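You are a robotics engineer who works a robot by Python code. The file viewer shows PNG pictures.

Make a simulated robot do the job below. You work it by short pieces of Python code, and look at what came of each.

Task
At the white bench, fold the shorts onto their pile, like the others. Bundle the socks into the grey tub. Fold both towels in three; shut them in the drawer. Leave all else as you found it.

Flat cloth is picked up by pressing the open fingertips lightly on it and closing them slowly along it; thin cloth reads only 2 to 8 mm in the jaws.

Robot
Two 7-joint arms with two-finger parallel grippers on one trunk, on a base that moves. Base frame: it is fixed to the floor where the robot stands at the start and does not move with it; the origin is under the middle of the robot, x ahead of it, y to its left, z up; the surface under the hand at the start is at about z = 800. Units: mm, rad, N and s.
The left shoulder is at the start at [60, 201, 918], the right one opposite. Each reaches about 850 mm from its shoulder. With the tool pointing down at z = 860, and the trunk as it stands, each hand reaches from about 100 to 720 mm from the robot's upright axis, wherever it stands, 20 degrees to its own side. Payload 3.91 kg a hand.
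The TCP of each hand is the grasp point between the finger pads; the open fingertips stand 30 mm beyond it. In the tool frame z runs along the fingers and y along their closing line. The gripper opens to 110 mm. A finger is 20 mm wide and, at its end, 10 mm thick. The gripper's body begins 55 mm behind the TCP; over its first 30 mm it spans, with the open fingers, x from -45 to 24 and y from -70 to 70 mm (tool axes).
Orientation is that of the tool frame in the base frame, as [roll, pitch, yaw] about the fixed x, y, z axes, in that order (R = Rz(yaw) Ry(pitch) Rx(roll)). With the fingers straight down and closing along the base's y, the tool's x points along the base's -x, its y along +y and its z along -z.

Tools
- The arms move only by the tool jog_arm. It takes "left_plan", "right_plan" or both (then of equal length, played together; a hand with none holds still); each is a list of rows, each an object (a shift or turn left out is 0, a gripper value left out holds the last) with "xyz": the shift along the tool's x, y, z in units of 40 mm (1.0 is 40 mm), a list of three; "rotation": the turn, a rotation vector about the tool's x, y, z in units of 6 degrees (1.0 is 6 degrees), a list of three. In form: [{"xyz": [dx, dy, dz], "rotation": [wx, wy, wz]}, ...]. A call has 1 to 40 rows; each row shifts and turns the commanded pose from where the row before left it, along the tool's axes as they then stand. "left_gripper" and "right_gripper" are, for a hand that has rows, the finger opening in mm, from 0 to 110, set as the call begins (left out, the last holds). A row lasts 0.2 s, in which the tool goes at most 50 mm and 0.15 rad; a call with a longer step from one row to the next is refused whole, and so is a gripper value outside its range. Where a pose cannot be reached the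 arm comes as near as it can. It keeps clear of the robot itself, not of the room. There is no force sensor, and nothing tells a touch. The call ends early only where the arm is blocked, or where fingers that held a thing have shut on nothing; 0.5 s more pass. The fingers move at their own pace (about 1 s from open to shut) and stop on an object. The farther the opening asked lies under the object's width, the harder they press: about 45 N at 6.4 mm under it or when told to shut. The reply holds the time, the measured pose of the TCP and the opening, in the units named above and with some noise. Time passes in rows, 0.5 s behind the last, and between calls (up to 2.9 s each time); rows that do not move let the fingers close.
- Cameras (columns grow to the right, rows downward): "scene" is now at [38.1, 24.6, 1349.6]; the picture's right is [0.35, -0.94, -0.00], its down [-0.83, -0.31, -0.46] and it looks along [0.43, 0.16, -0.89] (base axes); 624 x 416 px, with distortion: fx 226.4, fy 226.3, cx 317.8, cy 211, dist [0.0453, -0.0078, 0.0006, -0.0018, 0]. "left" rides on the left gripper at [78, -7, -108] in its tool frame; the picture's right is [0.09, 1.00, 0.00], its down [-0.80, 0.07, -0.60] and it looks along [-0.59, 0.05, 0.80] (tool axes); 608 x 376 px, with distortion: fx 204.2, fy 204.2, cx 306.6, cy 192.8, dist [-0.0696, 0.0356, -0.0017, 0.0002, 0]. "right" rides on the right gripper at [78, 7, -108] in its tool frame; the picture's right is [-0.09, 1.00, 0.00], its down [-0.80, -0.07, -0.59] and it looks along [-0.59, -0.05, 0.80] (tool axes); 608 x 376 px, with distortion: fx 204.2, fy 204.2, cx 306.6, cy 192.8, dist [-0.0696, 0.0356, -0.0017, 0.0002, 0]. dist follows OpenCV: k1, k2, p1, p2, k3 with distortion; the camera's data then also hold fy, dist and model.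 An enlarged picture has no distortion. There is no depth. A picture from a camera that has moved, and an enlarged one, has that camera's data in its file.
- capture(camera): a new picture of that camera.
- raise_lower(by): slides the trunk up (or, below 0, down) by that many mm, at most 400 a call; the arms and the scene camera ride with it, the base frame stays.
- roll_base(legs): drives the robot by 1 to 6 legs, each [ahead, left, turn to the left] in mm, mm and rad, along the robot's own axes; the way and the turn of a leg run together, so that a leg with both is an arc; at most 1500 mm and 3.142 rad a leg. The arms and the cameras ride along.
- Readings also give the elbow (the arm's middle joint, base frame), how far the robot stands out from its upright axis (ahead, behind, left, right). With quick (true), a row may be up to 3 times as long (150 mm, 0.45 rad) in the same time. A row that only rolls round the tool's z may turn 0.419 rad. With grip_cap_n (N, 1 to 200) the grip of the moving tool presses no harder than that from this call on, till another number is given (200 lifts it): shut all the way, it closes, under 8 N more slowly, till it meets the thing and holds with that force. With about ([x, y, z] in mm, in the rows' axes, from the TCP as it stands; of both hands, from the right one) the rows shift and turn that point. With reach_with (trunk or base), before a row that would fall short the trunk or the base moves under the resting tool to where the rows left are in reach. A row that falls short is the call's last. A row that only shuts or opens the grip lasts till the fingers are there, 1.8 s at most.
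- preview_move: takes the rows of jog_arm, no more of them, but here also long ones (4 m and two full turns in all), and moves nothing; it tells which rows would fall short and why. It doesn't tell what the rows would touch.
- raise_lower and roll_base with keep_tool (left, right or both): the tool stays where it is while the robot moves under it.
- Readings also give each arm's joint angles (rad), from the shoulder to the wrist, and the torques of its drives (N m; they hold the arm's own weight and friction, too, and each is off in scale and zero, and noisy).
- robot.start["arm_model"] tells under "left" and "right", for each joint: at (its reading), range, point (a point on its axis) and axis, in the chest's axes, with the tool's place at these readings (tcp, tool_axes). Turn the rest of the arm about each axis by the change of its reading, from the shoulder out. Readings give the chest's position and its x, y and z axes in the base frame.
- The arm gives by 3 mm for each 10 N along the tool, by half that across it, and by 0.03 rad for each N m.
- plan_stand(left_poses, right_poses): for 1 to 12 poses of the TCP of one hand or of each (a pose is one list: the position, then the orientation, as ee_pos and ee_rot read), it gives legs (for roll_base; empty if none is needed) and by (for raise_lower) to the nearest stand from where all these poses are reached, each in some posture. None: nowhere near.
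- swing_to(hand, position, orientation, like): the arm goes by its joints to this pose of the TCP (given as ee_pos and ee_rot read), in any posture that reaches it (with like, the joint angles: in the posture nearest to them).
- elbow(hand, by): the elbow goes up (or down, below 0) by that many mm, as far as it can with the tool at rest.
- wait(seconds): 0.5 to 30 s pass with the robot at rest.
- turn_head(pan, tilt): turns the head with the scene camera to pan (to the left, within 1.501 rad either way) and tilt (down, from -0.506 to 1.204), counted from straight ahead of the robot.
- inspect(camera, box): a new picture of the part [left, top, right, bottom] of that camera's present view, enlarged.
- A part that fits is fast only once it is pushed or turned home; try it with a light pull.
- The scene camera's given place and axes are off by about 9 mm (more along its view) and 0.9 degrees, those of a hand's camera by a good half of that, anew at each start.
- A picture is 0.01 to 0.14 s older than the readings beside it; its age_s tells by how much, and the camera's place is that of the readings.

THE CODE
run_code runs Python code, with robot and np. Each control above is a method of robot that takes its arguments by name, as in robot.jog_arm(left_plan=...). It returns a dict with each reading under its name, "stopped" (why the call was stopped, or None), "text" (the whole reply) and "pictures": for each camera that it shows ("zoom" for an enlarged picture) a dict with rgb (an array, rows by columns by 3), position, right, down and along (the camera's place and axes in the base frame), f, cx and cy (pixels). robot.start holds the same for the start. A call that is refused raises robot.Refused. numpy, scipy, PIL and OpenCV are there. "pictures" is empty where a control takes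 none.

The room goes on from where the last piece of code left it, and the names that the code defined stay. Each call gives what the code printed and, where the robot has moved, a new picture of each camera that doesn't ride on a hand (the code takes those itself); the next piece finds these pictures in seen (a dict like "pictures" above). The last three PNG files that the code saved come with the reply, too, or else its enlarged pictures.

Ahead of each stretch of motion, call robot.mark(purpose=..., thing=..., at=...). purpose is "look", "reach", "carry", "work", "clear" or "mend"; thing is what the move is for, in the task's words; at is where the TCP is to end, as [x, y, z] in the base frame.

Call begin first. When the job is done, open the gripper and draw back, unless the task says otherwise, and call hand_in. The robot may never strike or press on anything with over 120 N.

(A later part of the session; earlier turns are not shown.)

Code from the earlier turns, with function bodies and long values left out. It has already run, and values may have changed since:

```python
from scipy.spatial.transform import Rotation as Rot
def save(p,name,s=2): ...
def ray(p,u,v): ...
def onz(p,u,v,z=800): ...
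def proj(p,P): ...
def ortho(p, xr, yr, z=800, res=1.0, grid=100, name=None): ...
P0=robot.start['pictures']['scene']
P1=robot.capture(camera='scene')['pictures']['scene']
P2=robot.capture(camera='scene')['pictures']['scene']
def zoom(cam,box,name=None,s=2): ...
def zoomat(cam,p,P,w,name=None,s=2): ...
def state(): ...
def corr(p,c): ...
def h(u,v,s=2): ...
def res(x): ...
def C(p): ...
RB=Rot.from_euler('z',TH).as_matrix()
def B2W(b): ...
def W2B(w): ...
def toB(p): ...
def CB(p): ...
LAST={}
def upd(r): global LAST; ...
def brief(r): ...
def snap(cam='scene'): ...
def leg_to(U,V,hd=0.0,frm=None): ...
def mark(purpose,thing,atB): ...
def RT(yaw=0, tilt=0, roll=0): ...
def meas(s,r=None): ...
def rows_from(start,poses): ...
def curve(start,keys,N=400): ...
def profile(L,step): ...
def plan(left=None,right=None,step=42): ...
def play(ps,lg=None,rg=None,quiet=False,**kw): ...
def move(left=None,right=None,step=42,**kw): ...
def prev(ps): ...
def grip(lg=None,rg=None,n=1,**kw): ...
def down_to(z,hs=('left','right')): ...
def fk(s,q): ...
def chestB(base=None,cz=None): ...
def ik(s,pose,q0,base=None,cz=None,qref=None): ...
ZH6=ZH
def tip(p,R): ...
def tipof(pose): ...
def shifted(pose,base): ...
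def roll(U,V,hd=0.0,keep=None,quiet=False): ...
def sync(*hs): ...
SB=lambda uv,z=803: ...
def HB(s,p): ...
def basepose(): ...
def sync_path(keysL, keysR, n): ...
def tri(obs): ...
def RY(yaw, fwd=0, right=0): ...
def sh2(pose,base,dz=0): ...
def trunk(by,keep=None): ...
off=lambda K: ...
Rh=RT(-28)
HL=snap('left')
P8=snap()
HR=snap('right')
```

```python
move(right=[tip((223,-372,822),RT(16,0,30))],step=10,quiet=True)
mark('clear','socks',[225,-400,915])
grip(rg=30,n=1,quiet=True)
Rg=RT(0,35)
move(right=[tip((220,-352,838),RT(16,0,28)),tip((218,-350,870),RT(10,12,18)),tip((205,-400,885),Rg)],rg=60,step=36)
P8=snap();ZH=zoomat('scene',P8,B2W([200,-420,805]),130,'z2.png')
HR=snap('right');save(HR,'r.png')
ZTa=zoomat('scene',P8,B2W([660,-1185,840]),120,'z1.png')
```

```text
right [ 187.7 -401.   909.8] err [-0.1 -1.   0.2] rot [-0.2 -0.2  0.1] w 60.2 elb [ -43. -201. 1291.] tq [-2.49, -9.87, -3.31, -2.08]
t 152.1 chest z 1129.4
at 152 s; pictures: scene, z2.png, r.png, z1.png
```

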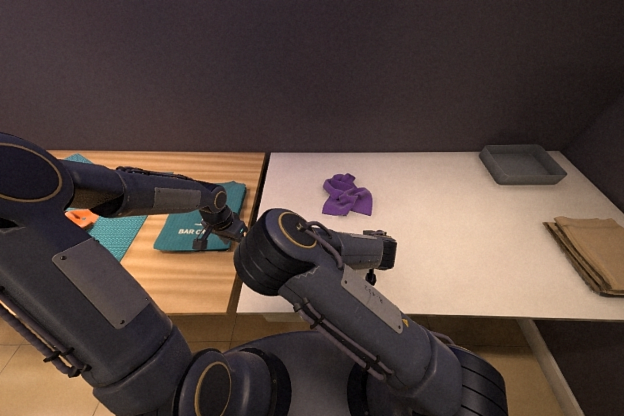

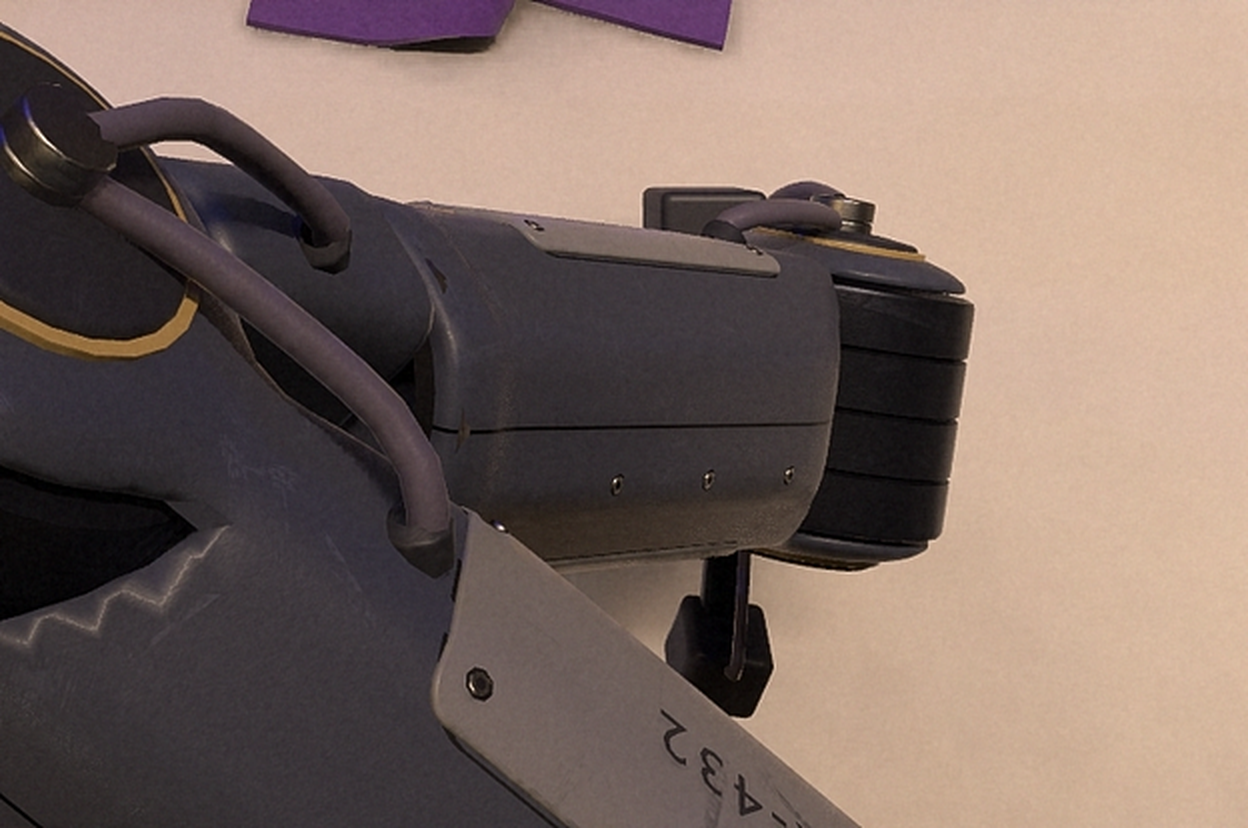

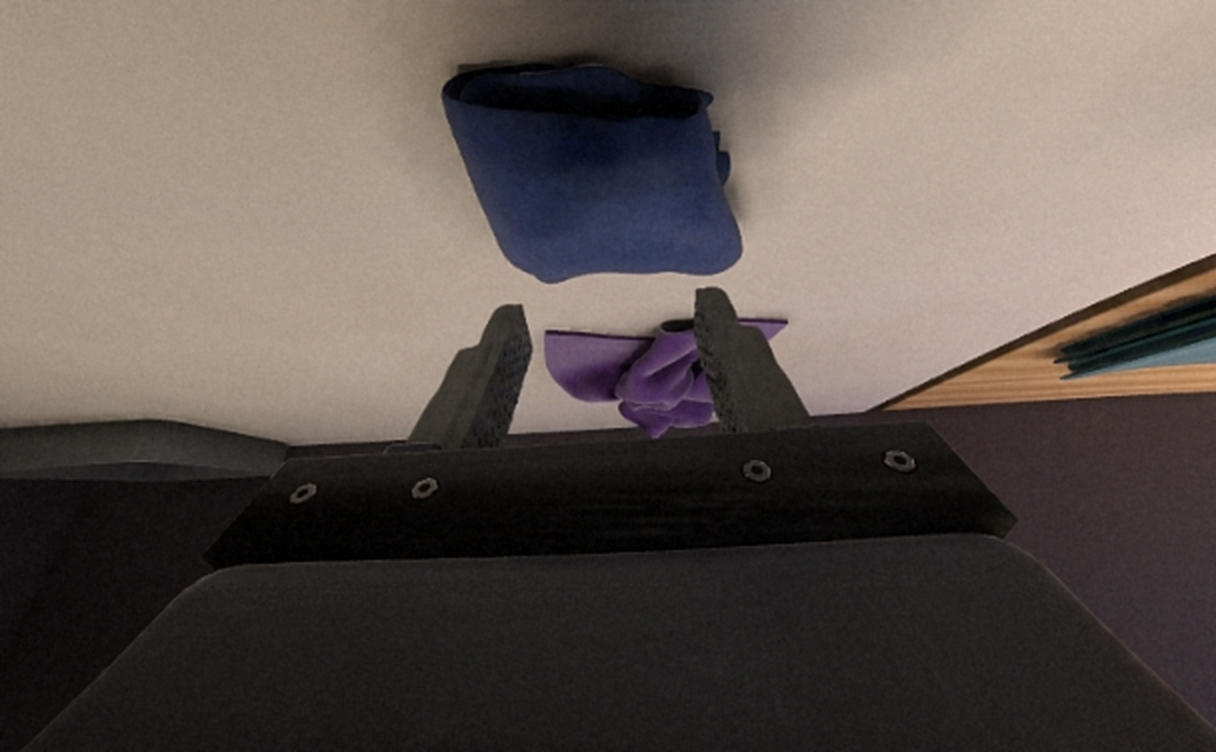

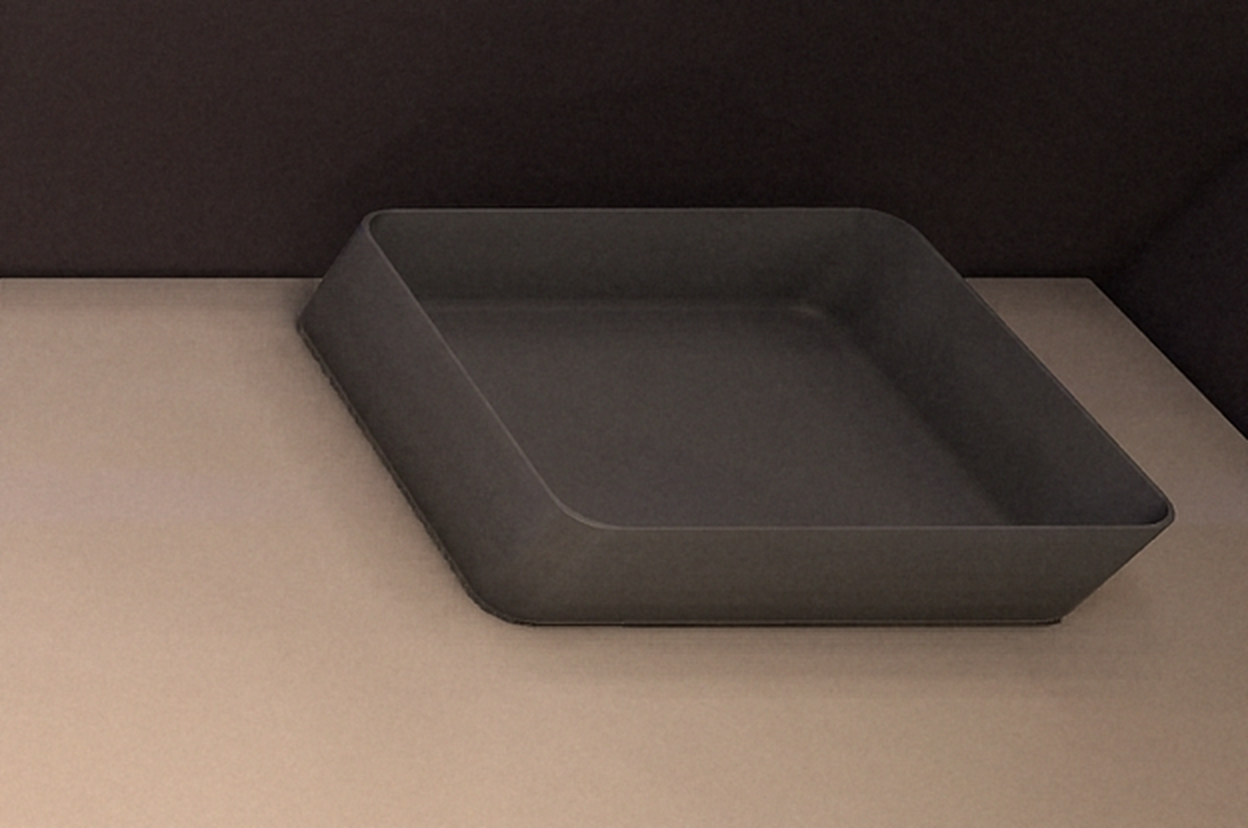

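```python
Hr=HB('right',HR)
for uv,z in[((444,95),815),((540,280),815),((742,250),818),((712,97),806),((730,160),806),((470,66),803),((600,66),803),((610,170),822)]: print(uv,onz(Hr,*h(*uv),z).round())
T=CB(ZTa)
for uv in[(530,626),(1055,624),(296,325),(480,605)]: print('foot',onz(T,*h(*uv),801).round())
for z in(865,875,885): print(z,[onz(T,*h(*uv),z).round()[:2] for uv in[(620,526),(1140,526),(553,495),(1173,510),(390,209),(850,209)]])
print('ZH6 rim',[[onz(CB(ZH6),*h(*uv),z).round()[:2] for uv in[(940,102),(1195,101),(921,90),(1210,88)]] for z in(865,875,885)])
print(LAST['right_joint angles'])
```

```text
(444, 95) [ 166. -452.  815.]
(540, 280) [ 282. -447.  815.]
(742, 250) [ 265. -331.  818.]
(712, 97) [ 185. -357.  806.]
(730, 160) [ 215. -345.  806.]
(470, 66) [ 166. -443.  803.]
(600, 66) [ 171. -398.  803.]
(610, 170) [ 199. -398.  822.]
foot [  554. -1076.   801.]
foot [  555. -1304.   801.]
foot [  760. -1059.   801.]
foot [  567. -1060.   801.]
865 [array([  549., -1072.]), array([  549., -1286.]), array([  568., -1053.]), array([  559., -1305.]), array([  765., -1072.]), array([  764., -1286.])]
875 [array([  539., -1060.]), array([  539., -1271.]), array([  557., -1042.]), array([  548., -1290.]), array([  752., -1060.]), array([  751., -1271.])]
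885 [array([  528., -1048.]), array([  528., -1256.]), array([  547., -1030.]), array([  537., -1275.]), array([  738., -1048.]), array([  737., -1257.])]
ZH6 rim [[array([  547., -1067.]), array([  546., -1294.]), array([  564., -1053.]), array([  564., -1314.])], [array([  534., -1062.]), array([  534., -1285.]), array([  551., -1048.]), array([  551., -1305.])], [array([  522., -1057.]), array([  521., -1277.]), array([  538., -1044.]), array([  539., -1296.])]]
[-1.091, 1.381, -1.161, 2.276, -0.738, -0.703, 1.408]
at 152 s; pictures: none, as the robot has not moved
```

```python
mark('reach','socks',[213,-394,832])
move(right=[tip((222,-395,845),Rg),tip((230,-394,807),Rg)],rg=110,step=18)
save(snap('right'),'r0.png')
grip(rg=0,n=2,grip_cap_n=12)
HR=snap('right');save(HR,'r.png')
```

```text
right [ 212.5 -395.7  834.8] err [-0.3 -1.7  3.2] rot [-1.1 -0.3 -0.1] w 109.8 elb [ -11. -186. 1210.] tq [-3.42, -9.6, -0.43, -1.39]
t 154.0 chest z 1130.0
right [ 213.4 -395.4  834.9] err [ 0.6 -1.4  3.3] rot [-0.6 -0.5 -0.1] w 35.4 elb [ -10. -185. 1210.] tq [-3.01, -8.98, -0.44, -0.35]
t 160.5 chest z 1129.5
at 161 s; pictures: scene, r0.png, r.png
```

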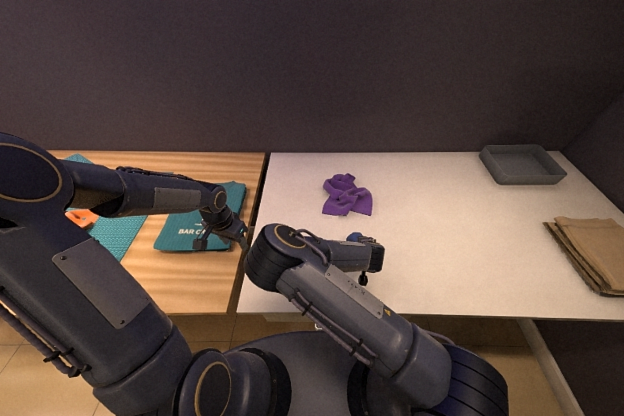

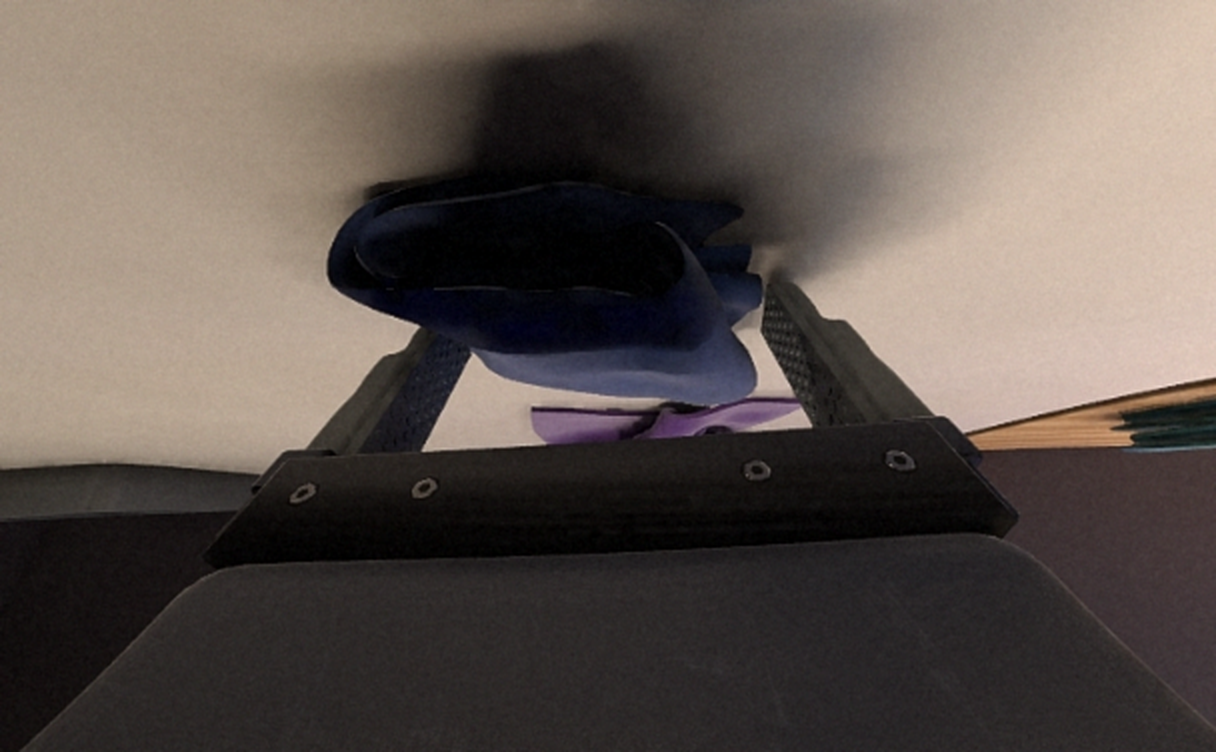

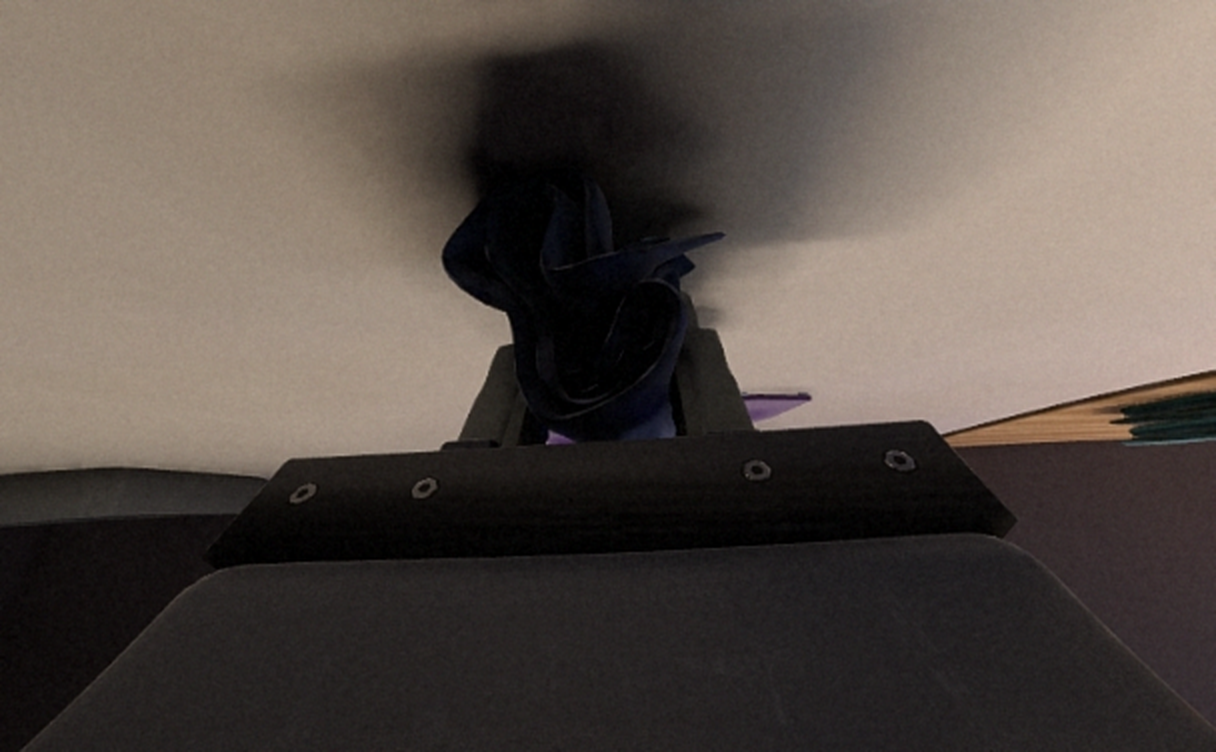

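```python
mark('carry','socks',[620,-1185,850])
Rc=RT(0,45)
move(right=[tip((236,-396,850),Rg),tip((310,-430,960),RT(0,40)),tip((420,-456,1040),Rc)],left=[tip((170,0,1020),RT(0))],rg=0,grip_cap_n=20)
save(snap('right'),'r.png')
trunk(-100)
roll(-226,-985,0); sync()
P9=snap();ZH=zoomat('scene',P9,B2W([450,-1185,840]),200,'z2.png')
```

```text
left [ 1.6990e+02 -3.0000e-01  1.0507e+03] err [-0.1 -0.3  0.7] rot [-0.1  0.1 -0.2] w 55.8 elb [ -87.   57. 1429.] tq [-4.61, -13.21, 3.55, -6.17]
right [ 398.7 -457.6 1062.1] err [-0.1 -1.6  0.9] rot [-0.1  0.  -0.2] w 25.5 elb [  15. -313. 1351.] tq [-5.13, -11.5, -3.51, -6.19]
t 163.2 chest z 1128.9
chest z 1029.3 None
base [-2.26922e+02 -9.97399e+02 -4.00000e-03] stopped None t 170.0 [680.0, 290.0, 380.0, 300.0]
left [ 199.1 -743.6  950.8] err [-1.3  2.2 -0. ]
right [  426.8 -1201.1   961.5] err [1. 3. 0.]
at 170 s; pictures: scene, r.png, z2.png
```

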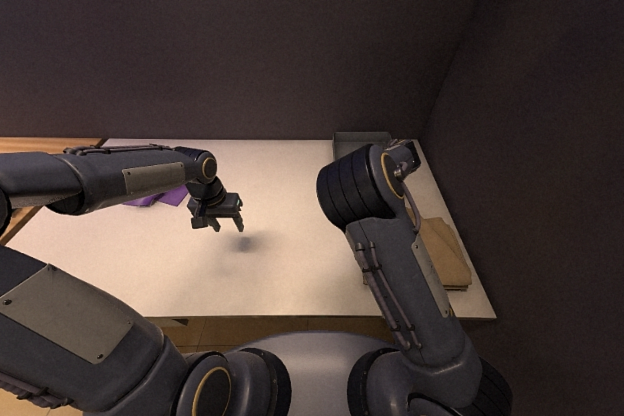

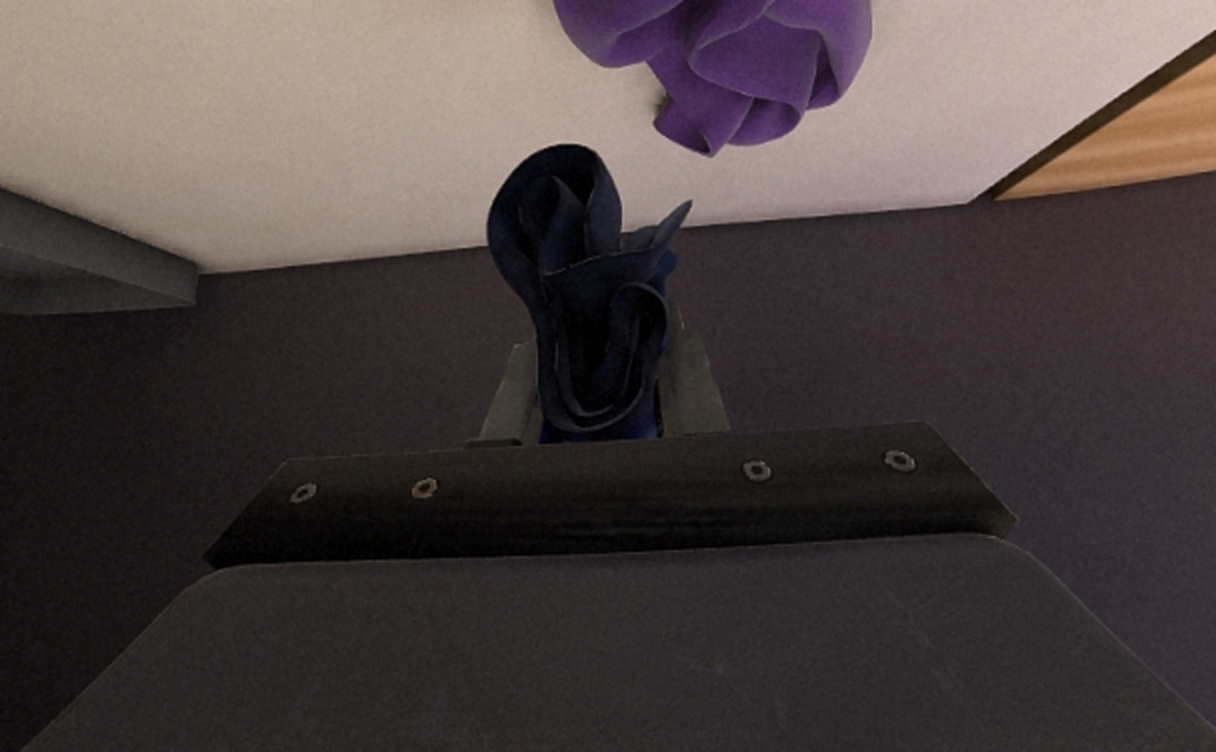

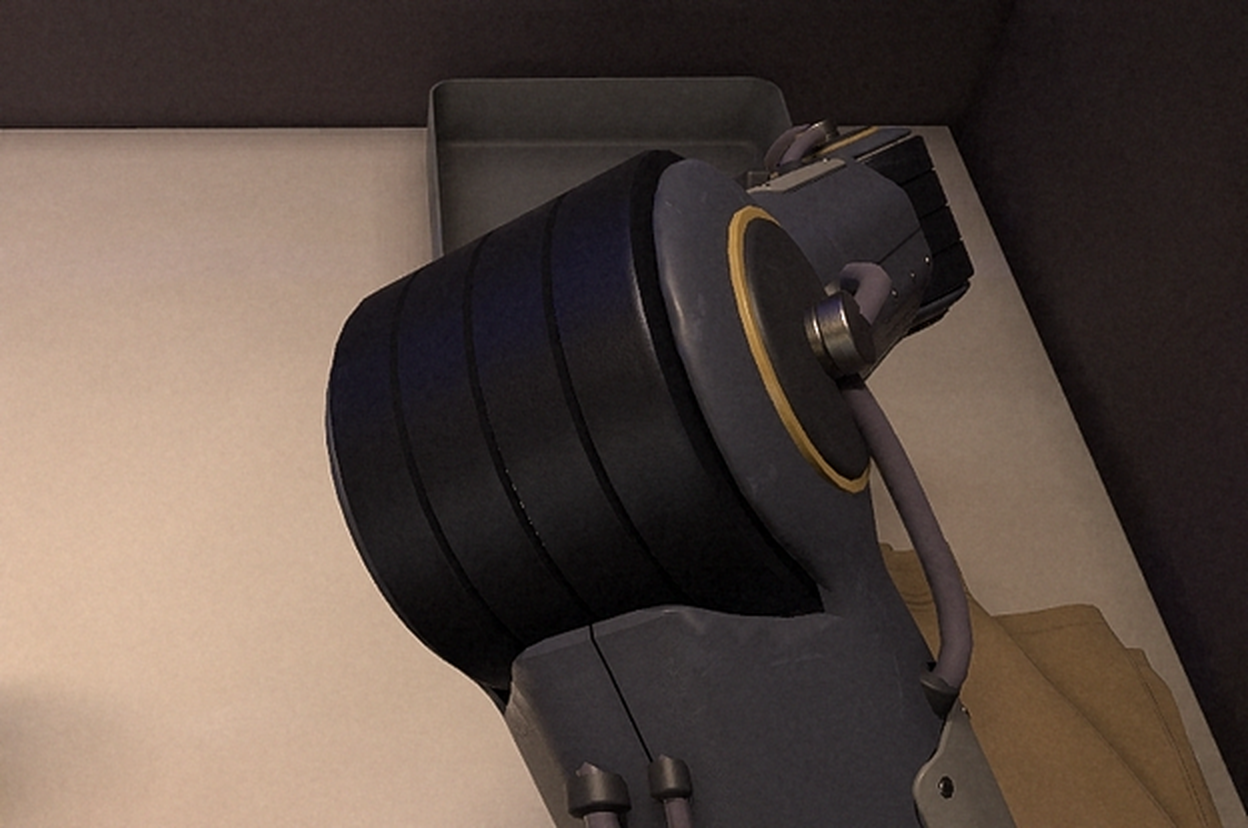

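```python
Rp=RT(0,50)
ps=plan(right=[tip((560,-1192,935),RT(0,48)),tip((635,-1186,905),Rp),tip((647,-1185,865),Rp),tip((648,-1185,828),Rp)],step=32)
r=prev(ps)
if 'every row' in r['text']:
    play(ps); save(snap('right'),'r.png')
    P9=snap();ZH=zoomat('scene',P9,B2W([600,-1185,840]),120,'z2.png')
```

```text
every row is in reach
right [  624.9 -1185.    848.5] err [-0.1 -0.   1.2] rot [ 0.1 -0.   0.1] w 25.2 elb [  164. -1132.  1041.] tq [-6.99, -19.45, -2.19, -4.56]
t 173.3 chest z 1029.3
at 173 s; pictures: scene, r.png, z2.png
```

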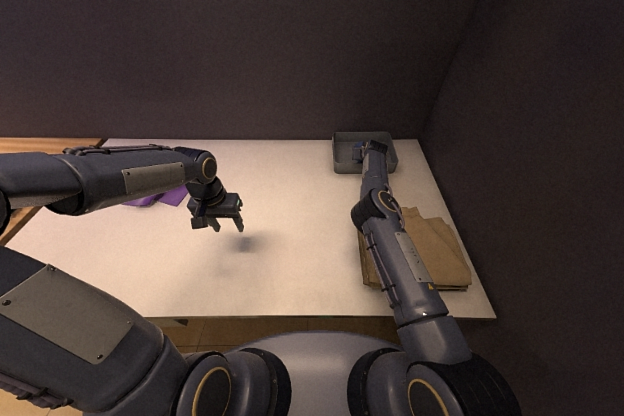

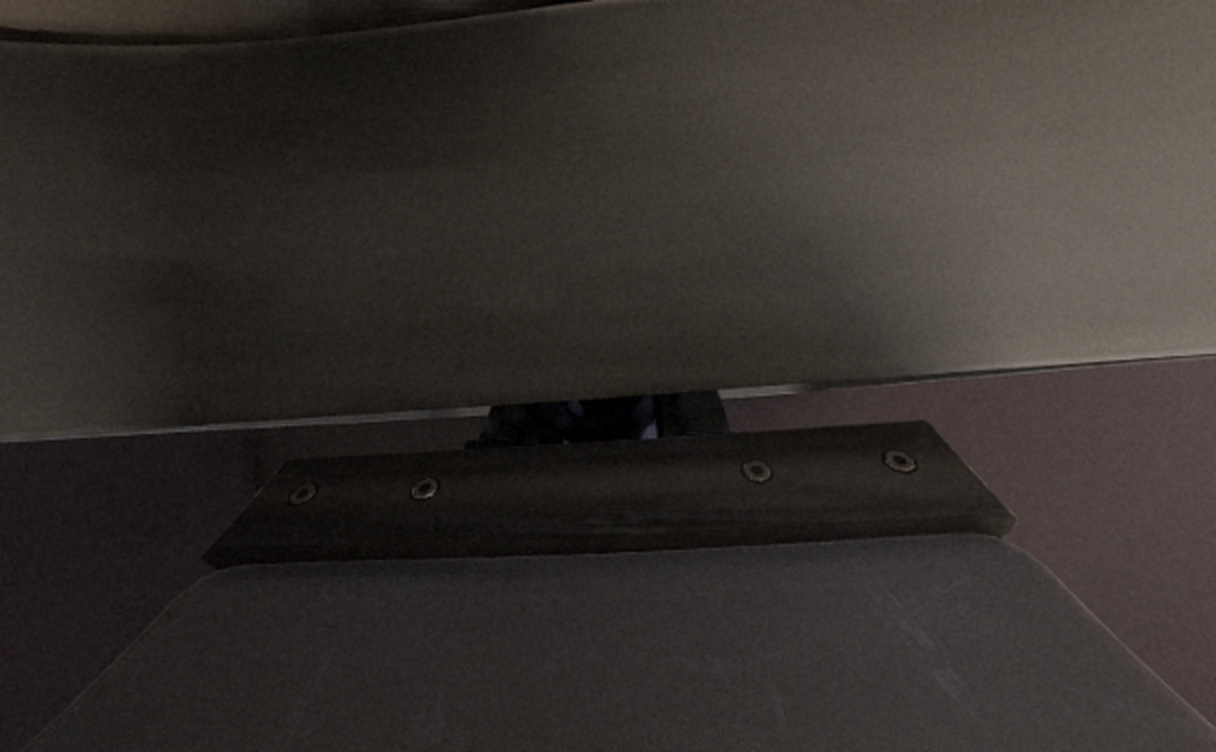

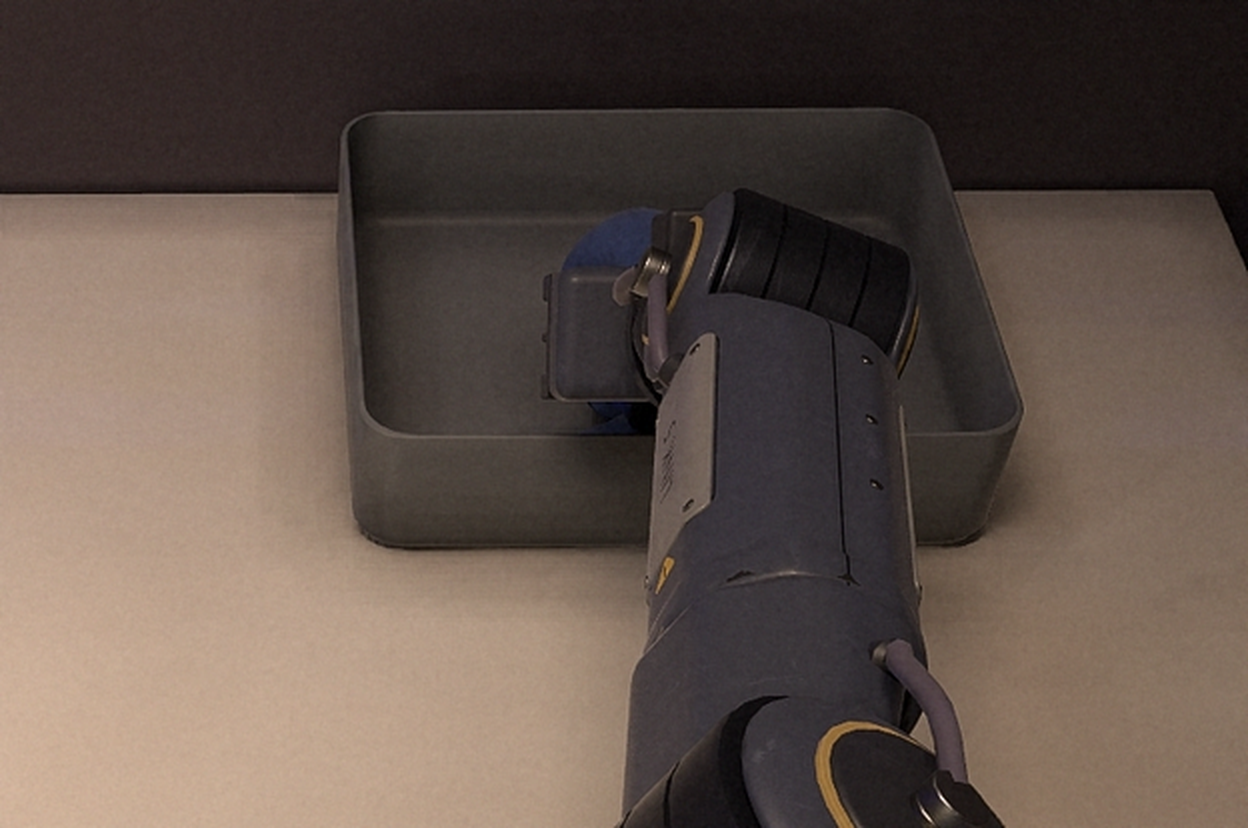

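```python
mark('clear','socks',[520,-1185,960])
grip(rg=90,n=1,quiet=True)
move(right=[tip((642,-1185,870),Rp),tip((620,-1185,915),RT(0,48)),tip((560,-1185,945),RT(0,40))],step=36)
HR=snap('right');save(HR,'r.png')
r=upd(robot.elbow(hand='right',by=160)); print(W2B(r['right_elbow']),r['right_joint angles'],r['stopped'])
P9=snap();ZH=zoomat('scene',P9,B2W([600,-1185,840]),120,'z2.png')
```

```text
right [  539.9 -1185.2   969.1] err [-0.8 -0.2  1.1] rot [0.2 0.2 0.2] w 89.8 elb [  117. -1074.  1163.] tq [-6.72, -15.63, -3.59, -5.03]
t 176.4 chest z 1029.3
[  109.19991936 -1148.62847675  1218.        ] [-0.387, 1.084, -0.768, 0.927, -2.662, -0.59, 2.913] None
at 178 s; pictures: scene, r.png, z2.png
```

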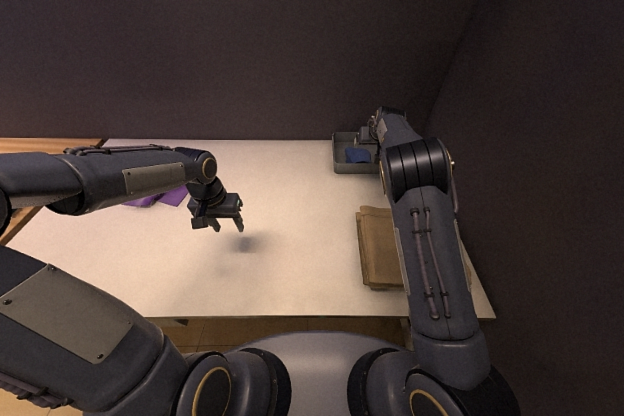

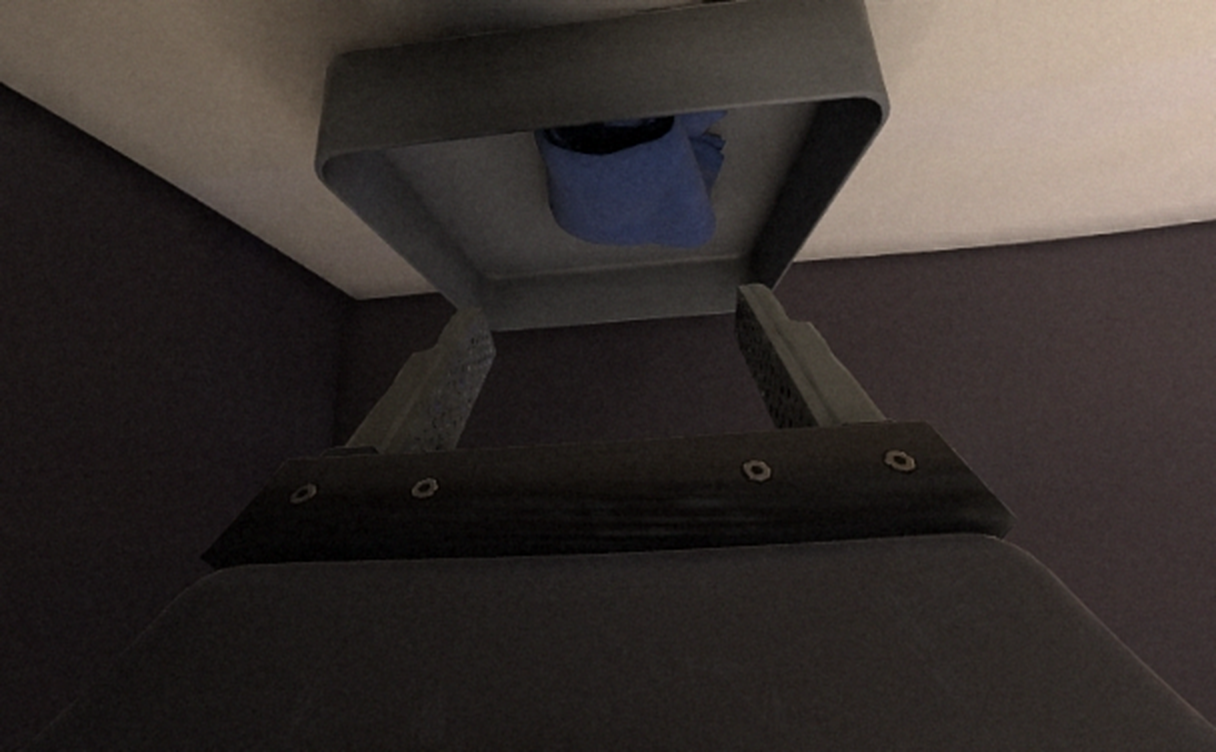

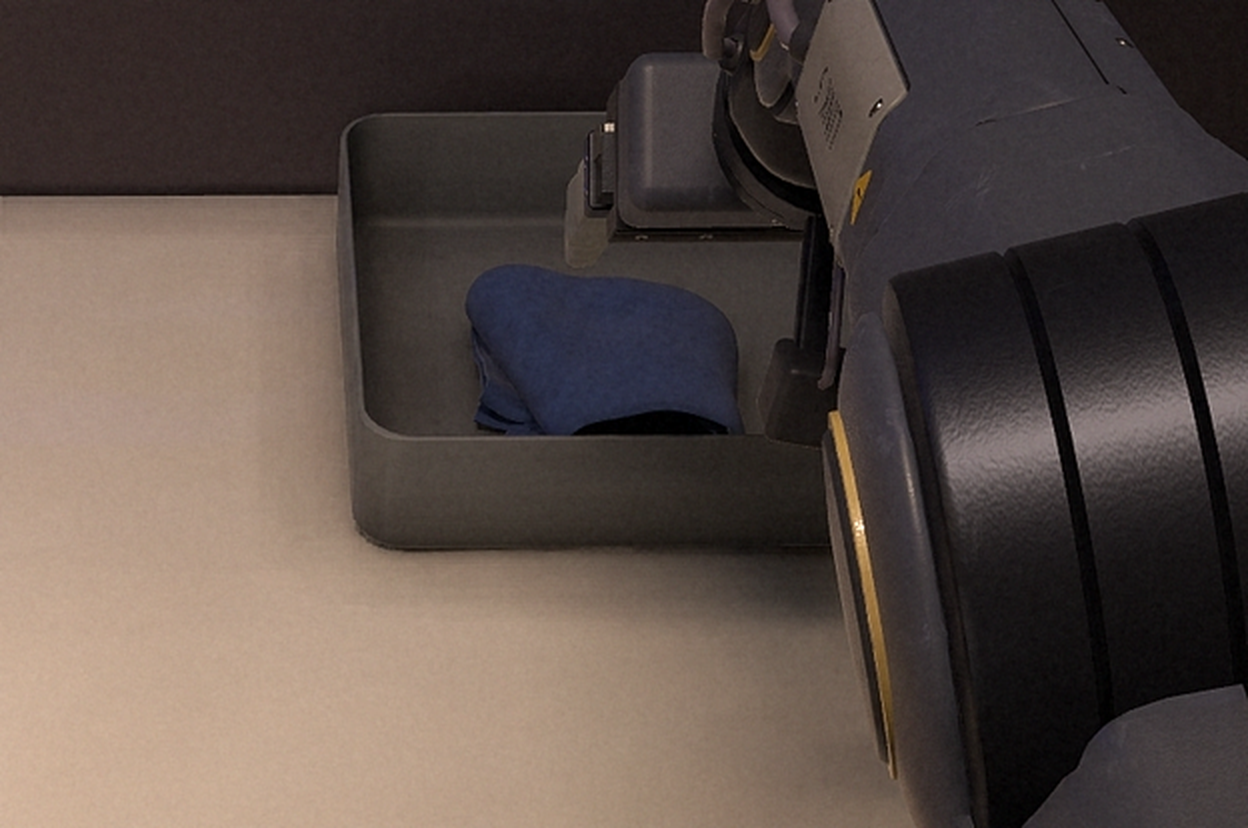

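```python
print('bar L',tri([(CB(P2),h(579,610)),(CB(P1),h(288,745)),(CB(P0),h(641,392)),(CB(P8),(316,329))]))
print('bar R',tri([(CB(P2),h(664,641)),(CB(P1),h(411,680)),(CB(P0),h(718,428)),(CB(P8),(356,328))]))
print('post L',tri([(CB(P2),h(587,591)),(CB(P1),h(287,716)),(CB(P0),h(649,375))]))
print('front lowR',tri([(CB(P2),h(787,686)),(CB(P1),h(541,603)),(CB(P0),h(820,486))]))
print('front lowL',tri([(CB(P2),h(498,577)),(CB(P0),h(569,352)),(CB(P1),h(135,827))]))
ortho(CB(P8),(-200,100),(-700,0),z=735,res=0.6,grid=50,name='a.png');
```

```text
bar L (array([ -24. , -243.6,  698.9]), [2.1, 0.9, 2.1, 1.3])
bar R (array([ -22.2, -380. ,  700.9]), [1.6, 6.6, 4.6, 1.3])
post L (array([  19.5, -234.1,  680.2]), [1.3, 0.2, 1.4])
front lowR (array([   5.2, -559.6,  645.5]), [2.2, 2.9, 0.9])
front lowL (array([ 11.7, -58.8, 629.9]), [0.9, 1.5, 0.7])
at 178 s; pictures: a.png
```

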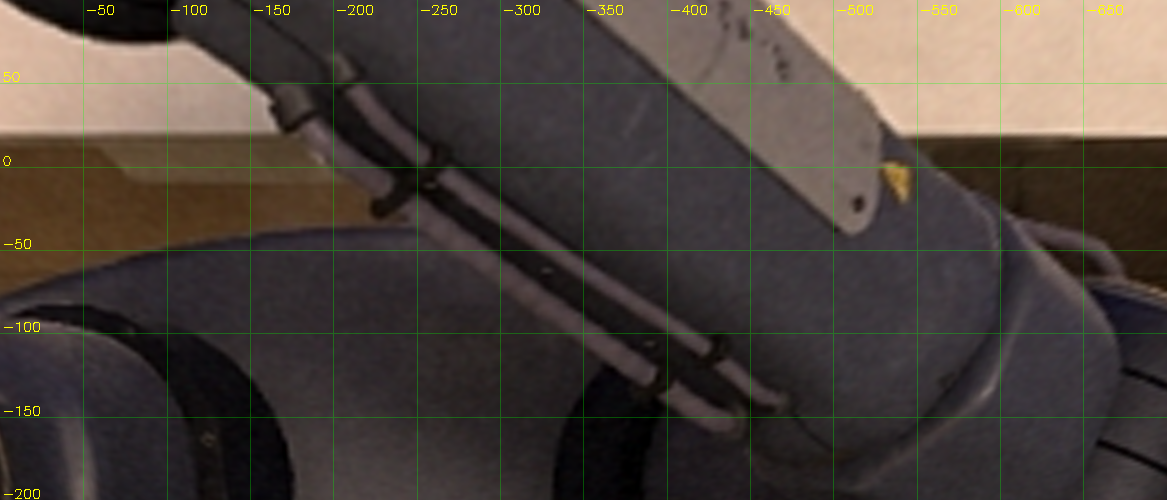

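```python
mark('reach','towel',[370,-480,930])
sync()
roll(-255,-400,0); sync()
def swing(s,pose,like=None):
    e=Rot.from_matrix(RB@pose[1]).as_euler('xyz')
    kw={'like':[float(x) for x in like]} if like is not None else {}
    r=upd(robot.swing_to(hand=s,position=[float(x) for x in B2W(pose[0])],orientation=[float(x) for x in e],**kw))
    sync(s); print(s,meas(s)[0].round(1),r['stopped'],r[s+'_joint angles'],W2B(r[s+'_elbow']).round(),r['time'])
    return r
QR0=robot.start['right_joint angles']; QL0=robot.start['left_joint angles']
pose=tip((330,-560,920),RT(60))
q,e,pts=ik('right',pose,QR0); print(q.round(2),e)
swing('right',pose,q)
P10=snap();ZH=zoomat('scene',P10,B2W([480,-370,820]),125,'z2.png')
ortho(CB(ZH),(330,680),(-560,-180),z=805,res=0.4,grid=50,name='a.png');
```

```text
base [-2.56981e+02 -4.04938e+02 -4.00000e-03] stopped None t 181.4 [790.0, 290.0, 380.0, 290.0]
left [ 168.3 -150.3  950.9] err [-0.5  0.9  0.5]
right [ 510.  -590.4  969.4] err [-0.   1.5  0.2]
[-0.01  0.85  0.3   1.17 -0.59  1.29 -0.62] 0.0011351682258968511
right [ 330.2 -559.7  949.6] None [-0.002, 0.838, 0.3, 1.173, -0.588, 1.286, -0.625] [  55. -684. 1243.] 186.5
at 187 s; pictures: scene, z2.png, a.png
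```

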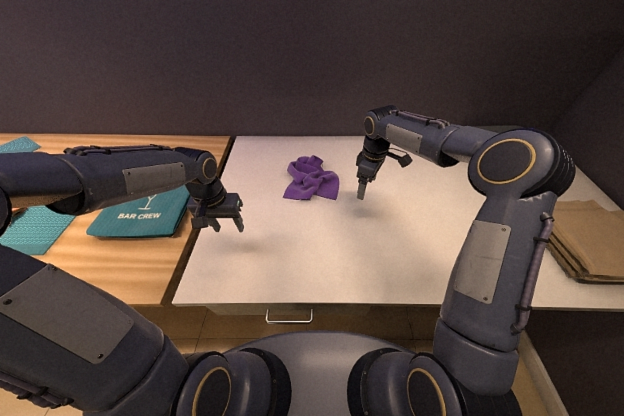

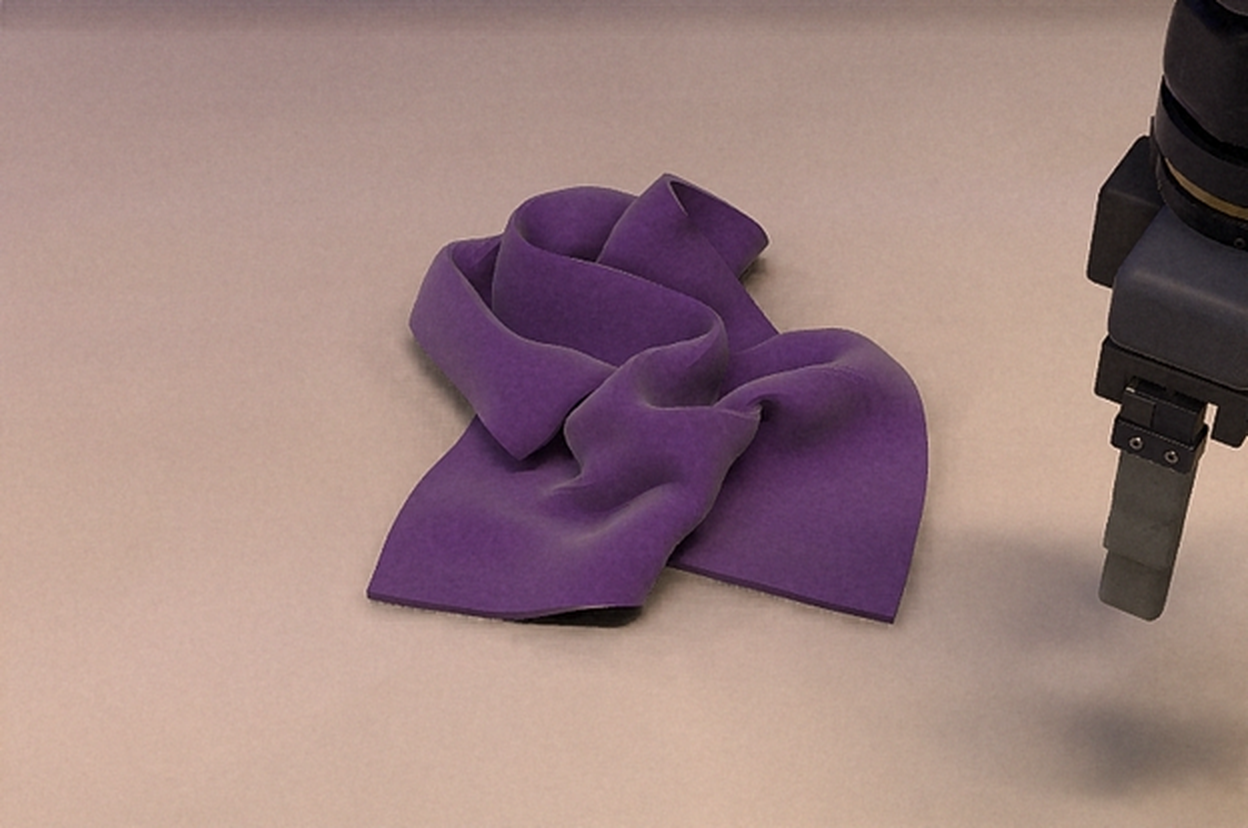

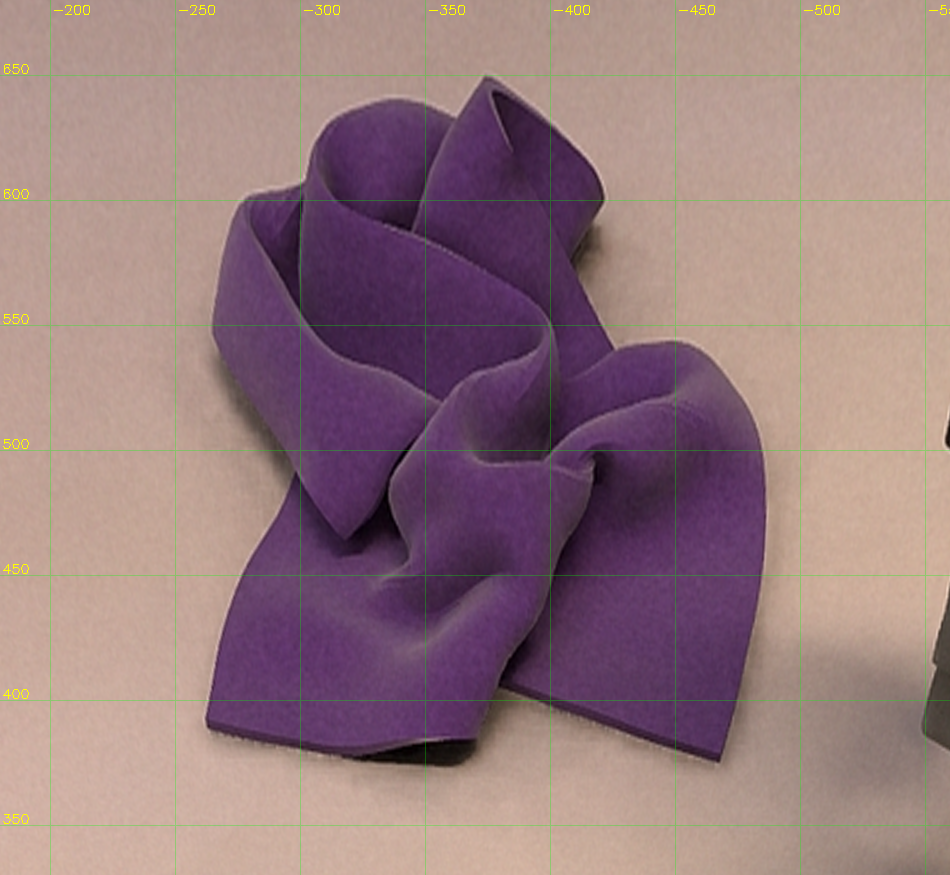

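```python
RA=RT(-100); RBb=RT(75)
mark('reach','towel',[403,-289,832])
ps=plan(left=[tip((340,-240,880),RT(-80)),tip((400,-288,835),RA),tip((403,-289,812),RA)],right=[tip((385,-480,870),RT(72)),tip((399,-453,835),RBb),tip((400,-452,812),RBb)])
r=prev(ps)
if 'every row' in r['text']:
    play(ps,lg=46,rg=46,grip_cap_n=45)
    move(left=[tip((403,-289,801),RA)],right=[tip((400,-452,801),RBb)],step=12)
    a=zoom('left',[180,100,430,255],'l.png');a=zoom('right',[180,90,430,245],'r.png')
```

```text
every row is in reach
left [ 402.1 -288.2  842.5] err [-0.9  0.8  0.5] rot [-0.2  0.1 -0. ] w 45.6 elb [ 122. -176. 1139.] tq [-7.05, -24.94, 4.09, -6.09]
right [ 400.5 -452.6  842.9] err [ 0.5 -0.6  0.9] rot [-0.2  0.  -0.1] w 45.6 elb [ 126. -587. 1127.] tq [-6.45, -18.17, 3.56, -6.43]
t 191.1 chest z 1030.0
left [ 402.5 -288.5  833.4] err [-0.5  0.5  2.4] rot [-0.2 -0.2 -0. ] w 45.6 elb [ 123. -177. 1134.] tq [-6.64, -22.76, 3.7, -6.11]
right [ 400.2 -452.8  833.8] err [ 0.2 -0.8  2.8] rot [-0.2 -0.2 -0.1] w 45.6 elb [ 128. -586. 1123.] tq [-5.86, -16.01, 3.22, -4.64]
t 191.9 chest z 1030.2
at 192 s; pictures: scene, l.png, r.png
```

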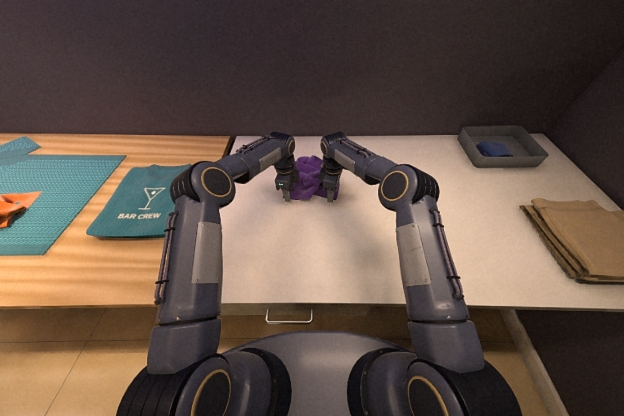

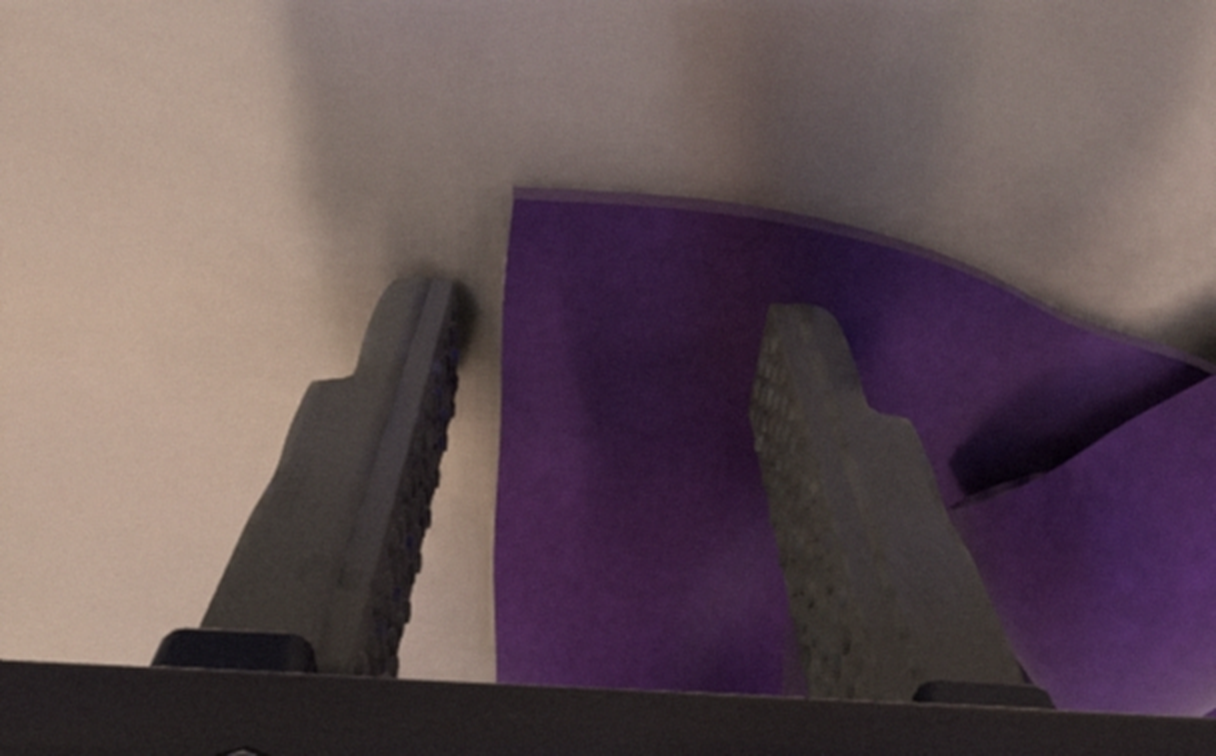

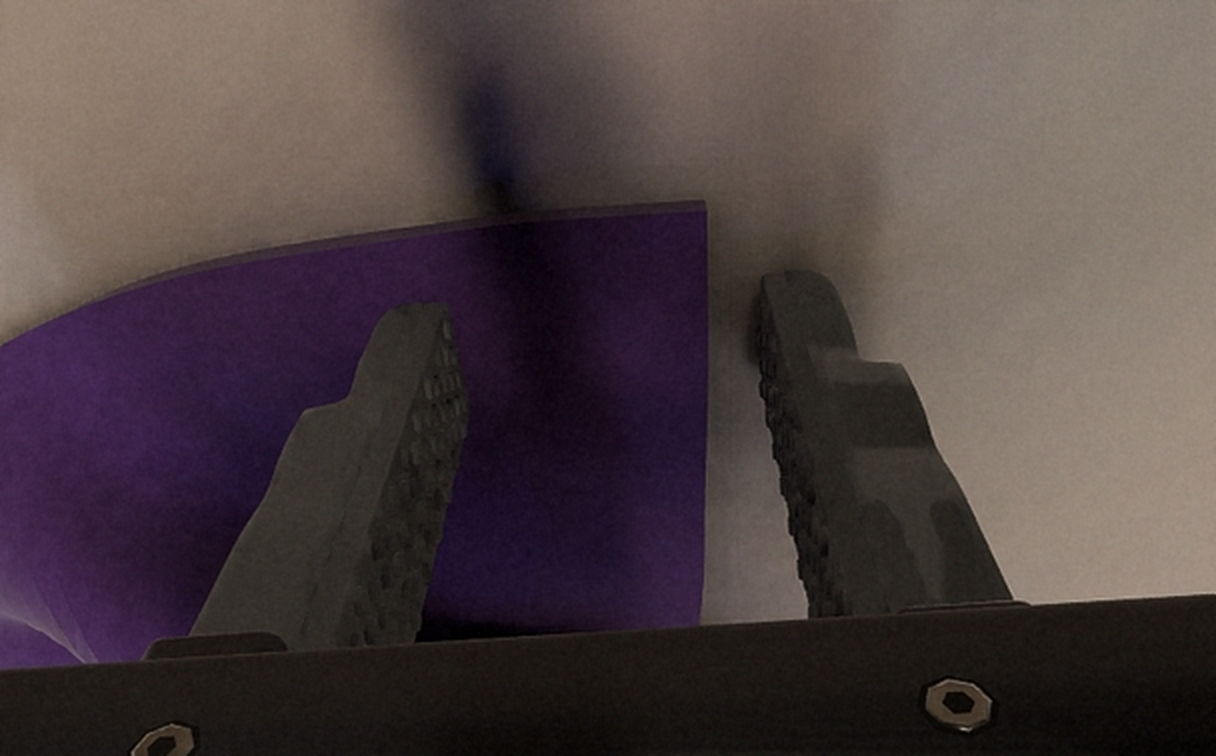

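```python
mark('work','towel',[403,-289,832])
grip(lg=0,rg=0,n=2,grip_cap_n=7.9)
grip(lg=0,rg=0,n=1,grip_cap_n=25)
a=zoom('left',[180,100,430,255],'l.png');a=zoom('right',[180,90,430,245],'r.png')
```

```text
left [ 402.5 -288.2  833.3] err [-0.5  0.8  2.3] rot [-0.1  0.1  0.1] w 7.8 elb [ 123. -178. 1133.] tq [-6.54, -22.7, 3.55, -5.75]
right [ 400.3 -452.7  833.8] err [ 0.3 -0.7  2.8] rot [-0.4 -0.2 -0.1] w 5.8 elb [ 128. -586. 1123.] tq [-5.79, -15.91, 3.58, -5.47]
t 195.2 chest z 1030.0
left [ 402.3 -288.   833.3] err [-0.7  1.   2.3] rot [-0.1  0.1  0.1] w 4.8 elb [ 123. -178. 1133.] tq [-6.78, -22.9, 3.71, -5.5]
right [ 400.7 -452.8  833.8] err [ 0.7 -0.8  2.8] rot [-0.  -0.  -0.2] w 4.4 elb [ 128. -586. 1122.] tq [-5.91, -15.79, 3.4, -5.26]
t 196.2 chest z 1030.0
at 196 s; pictures: scene, l.png, r.png
```

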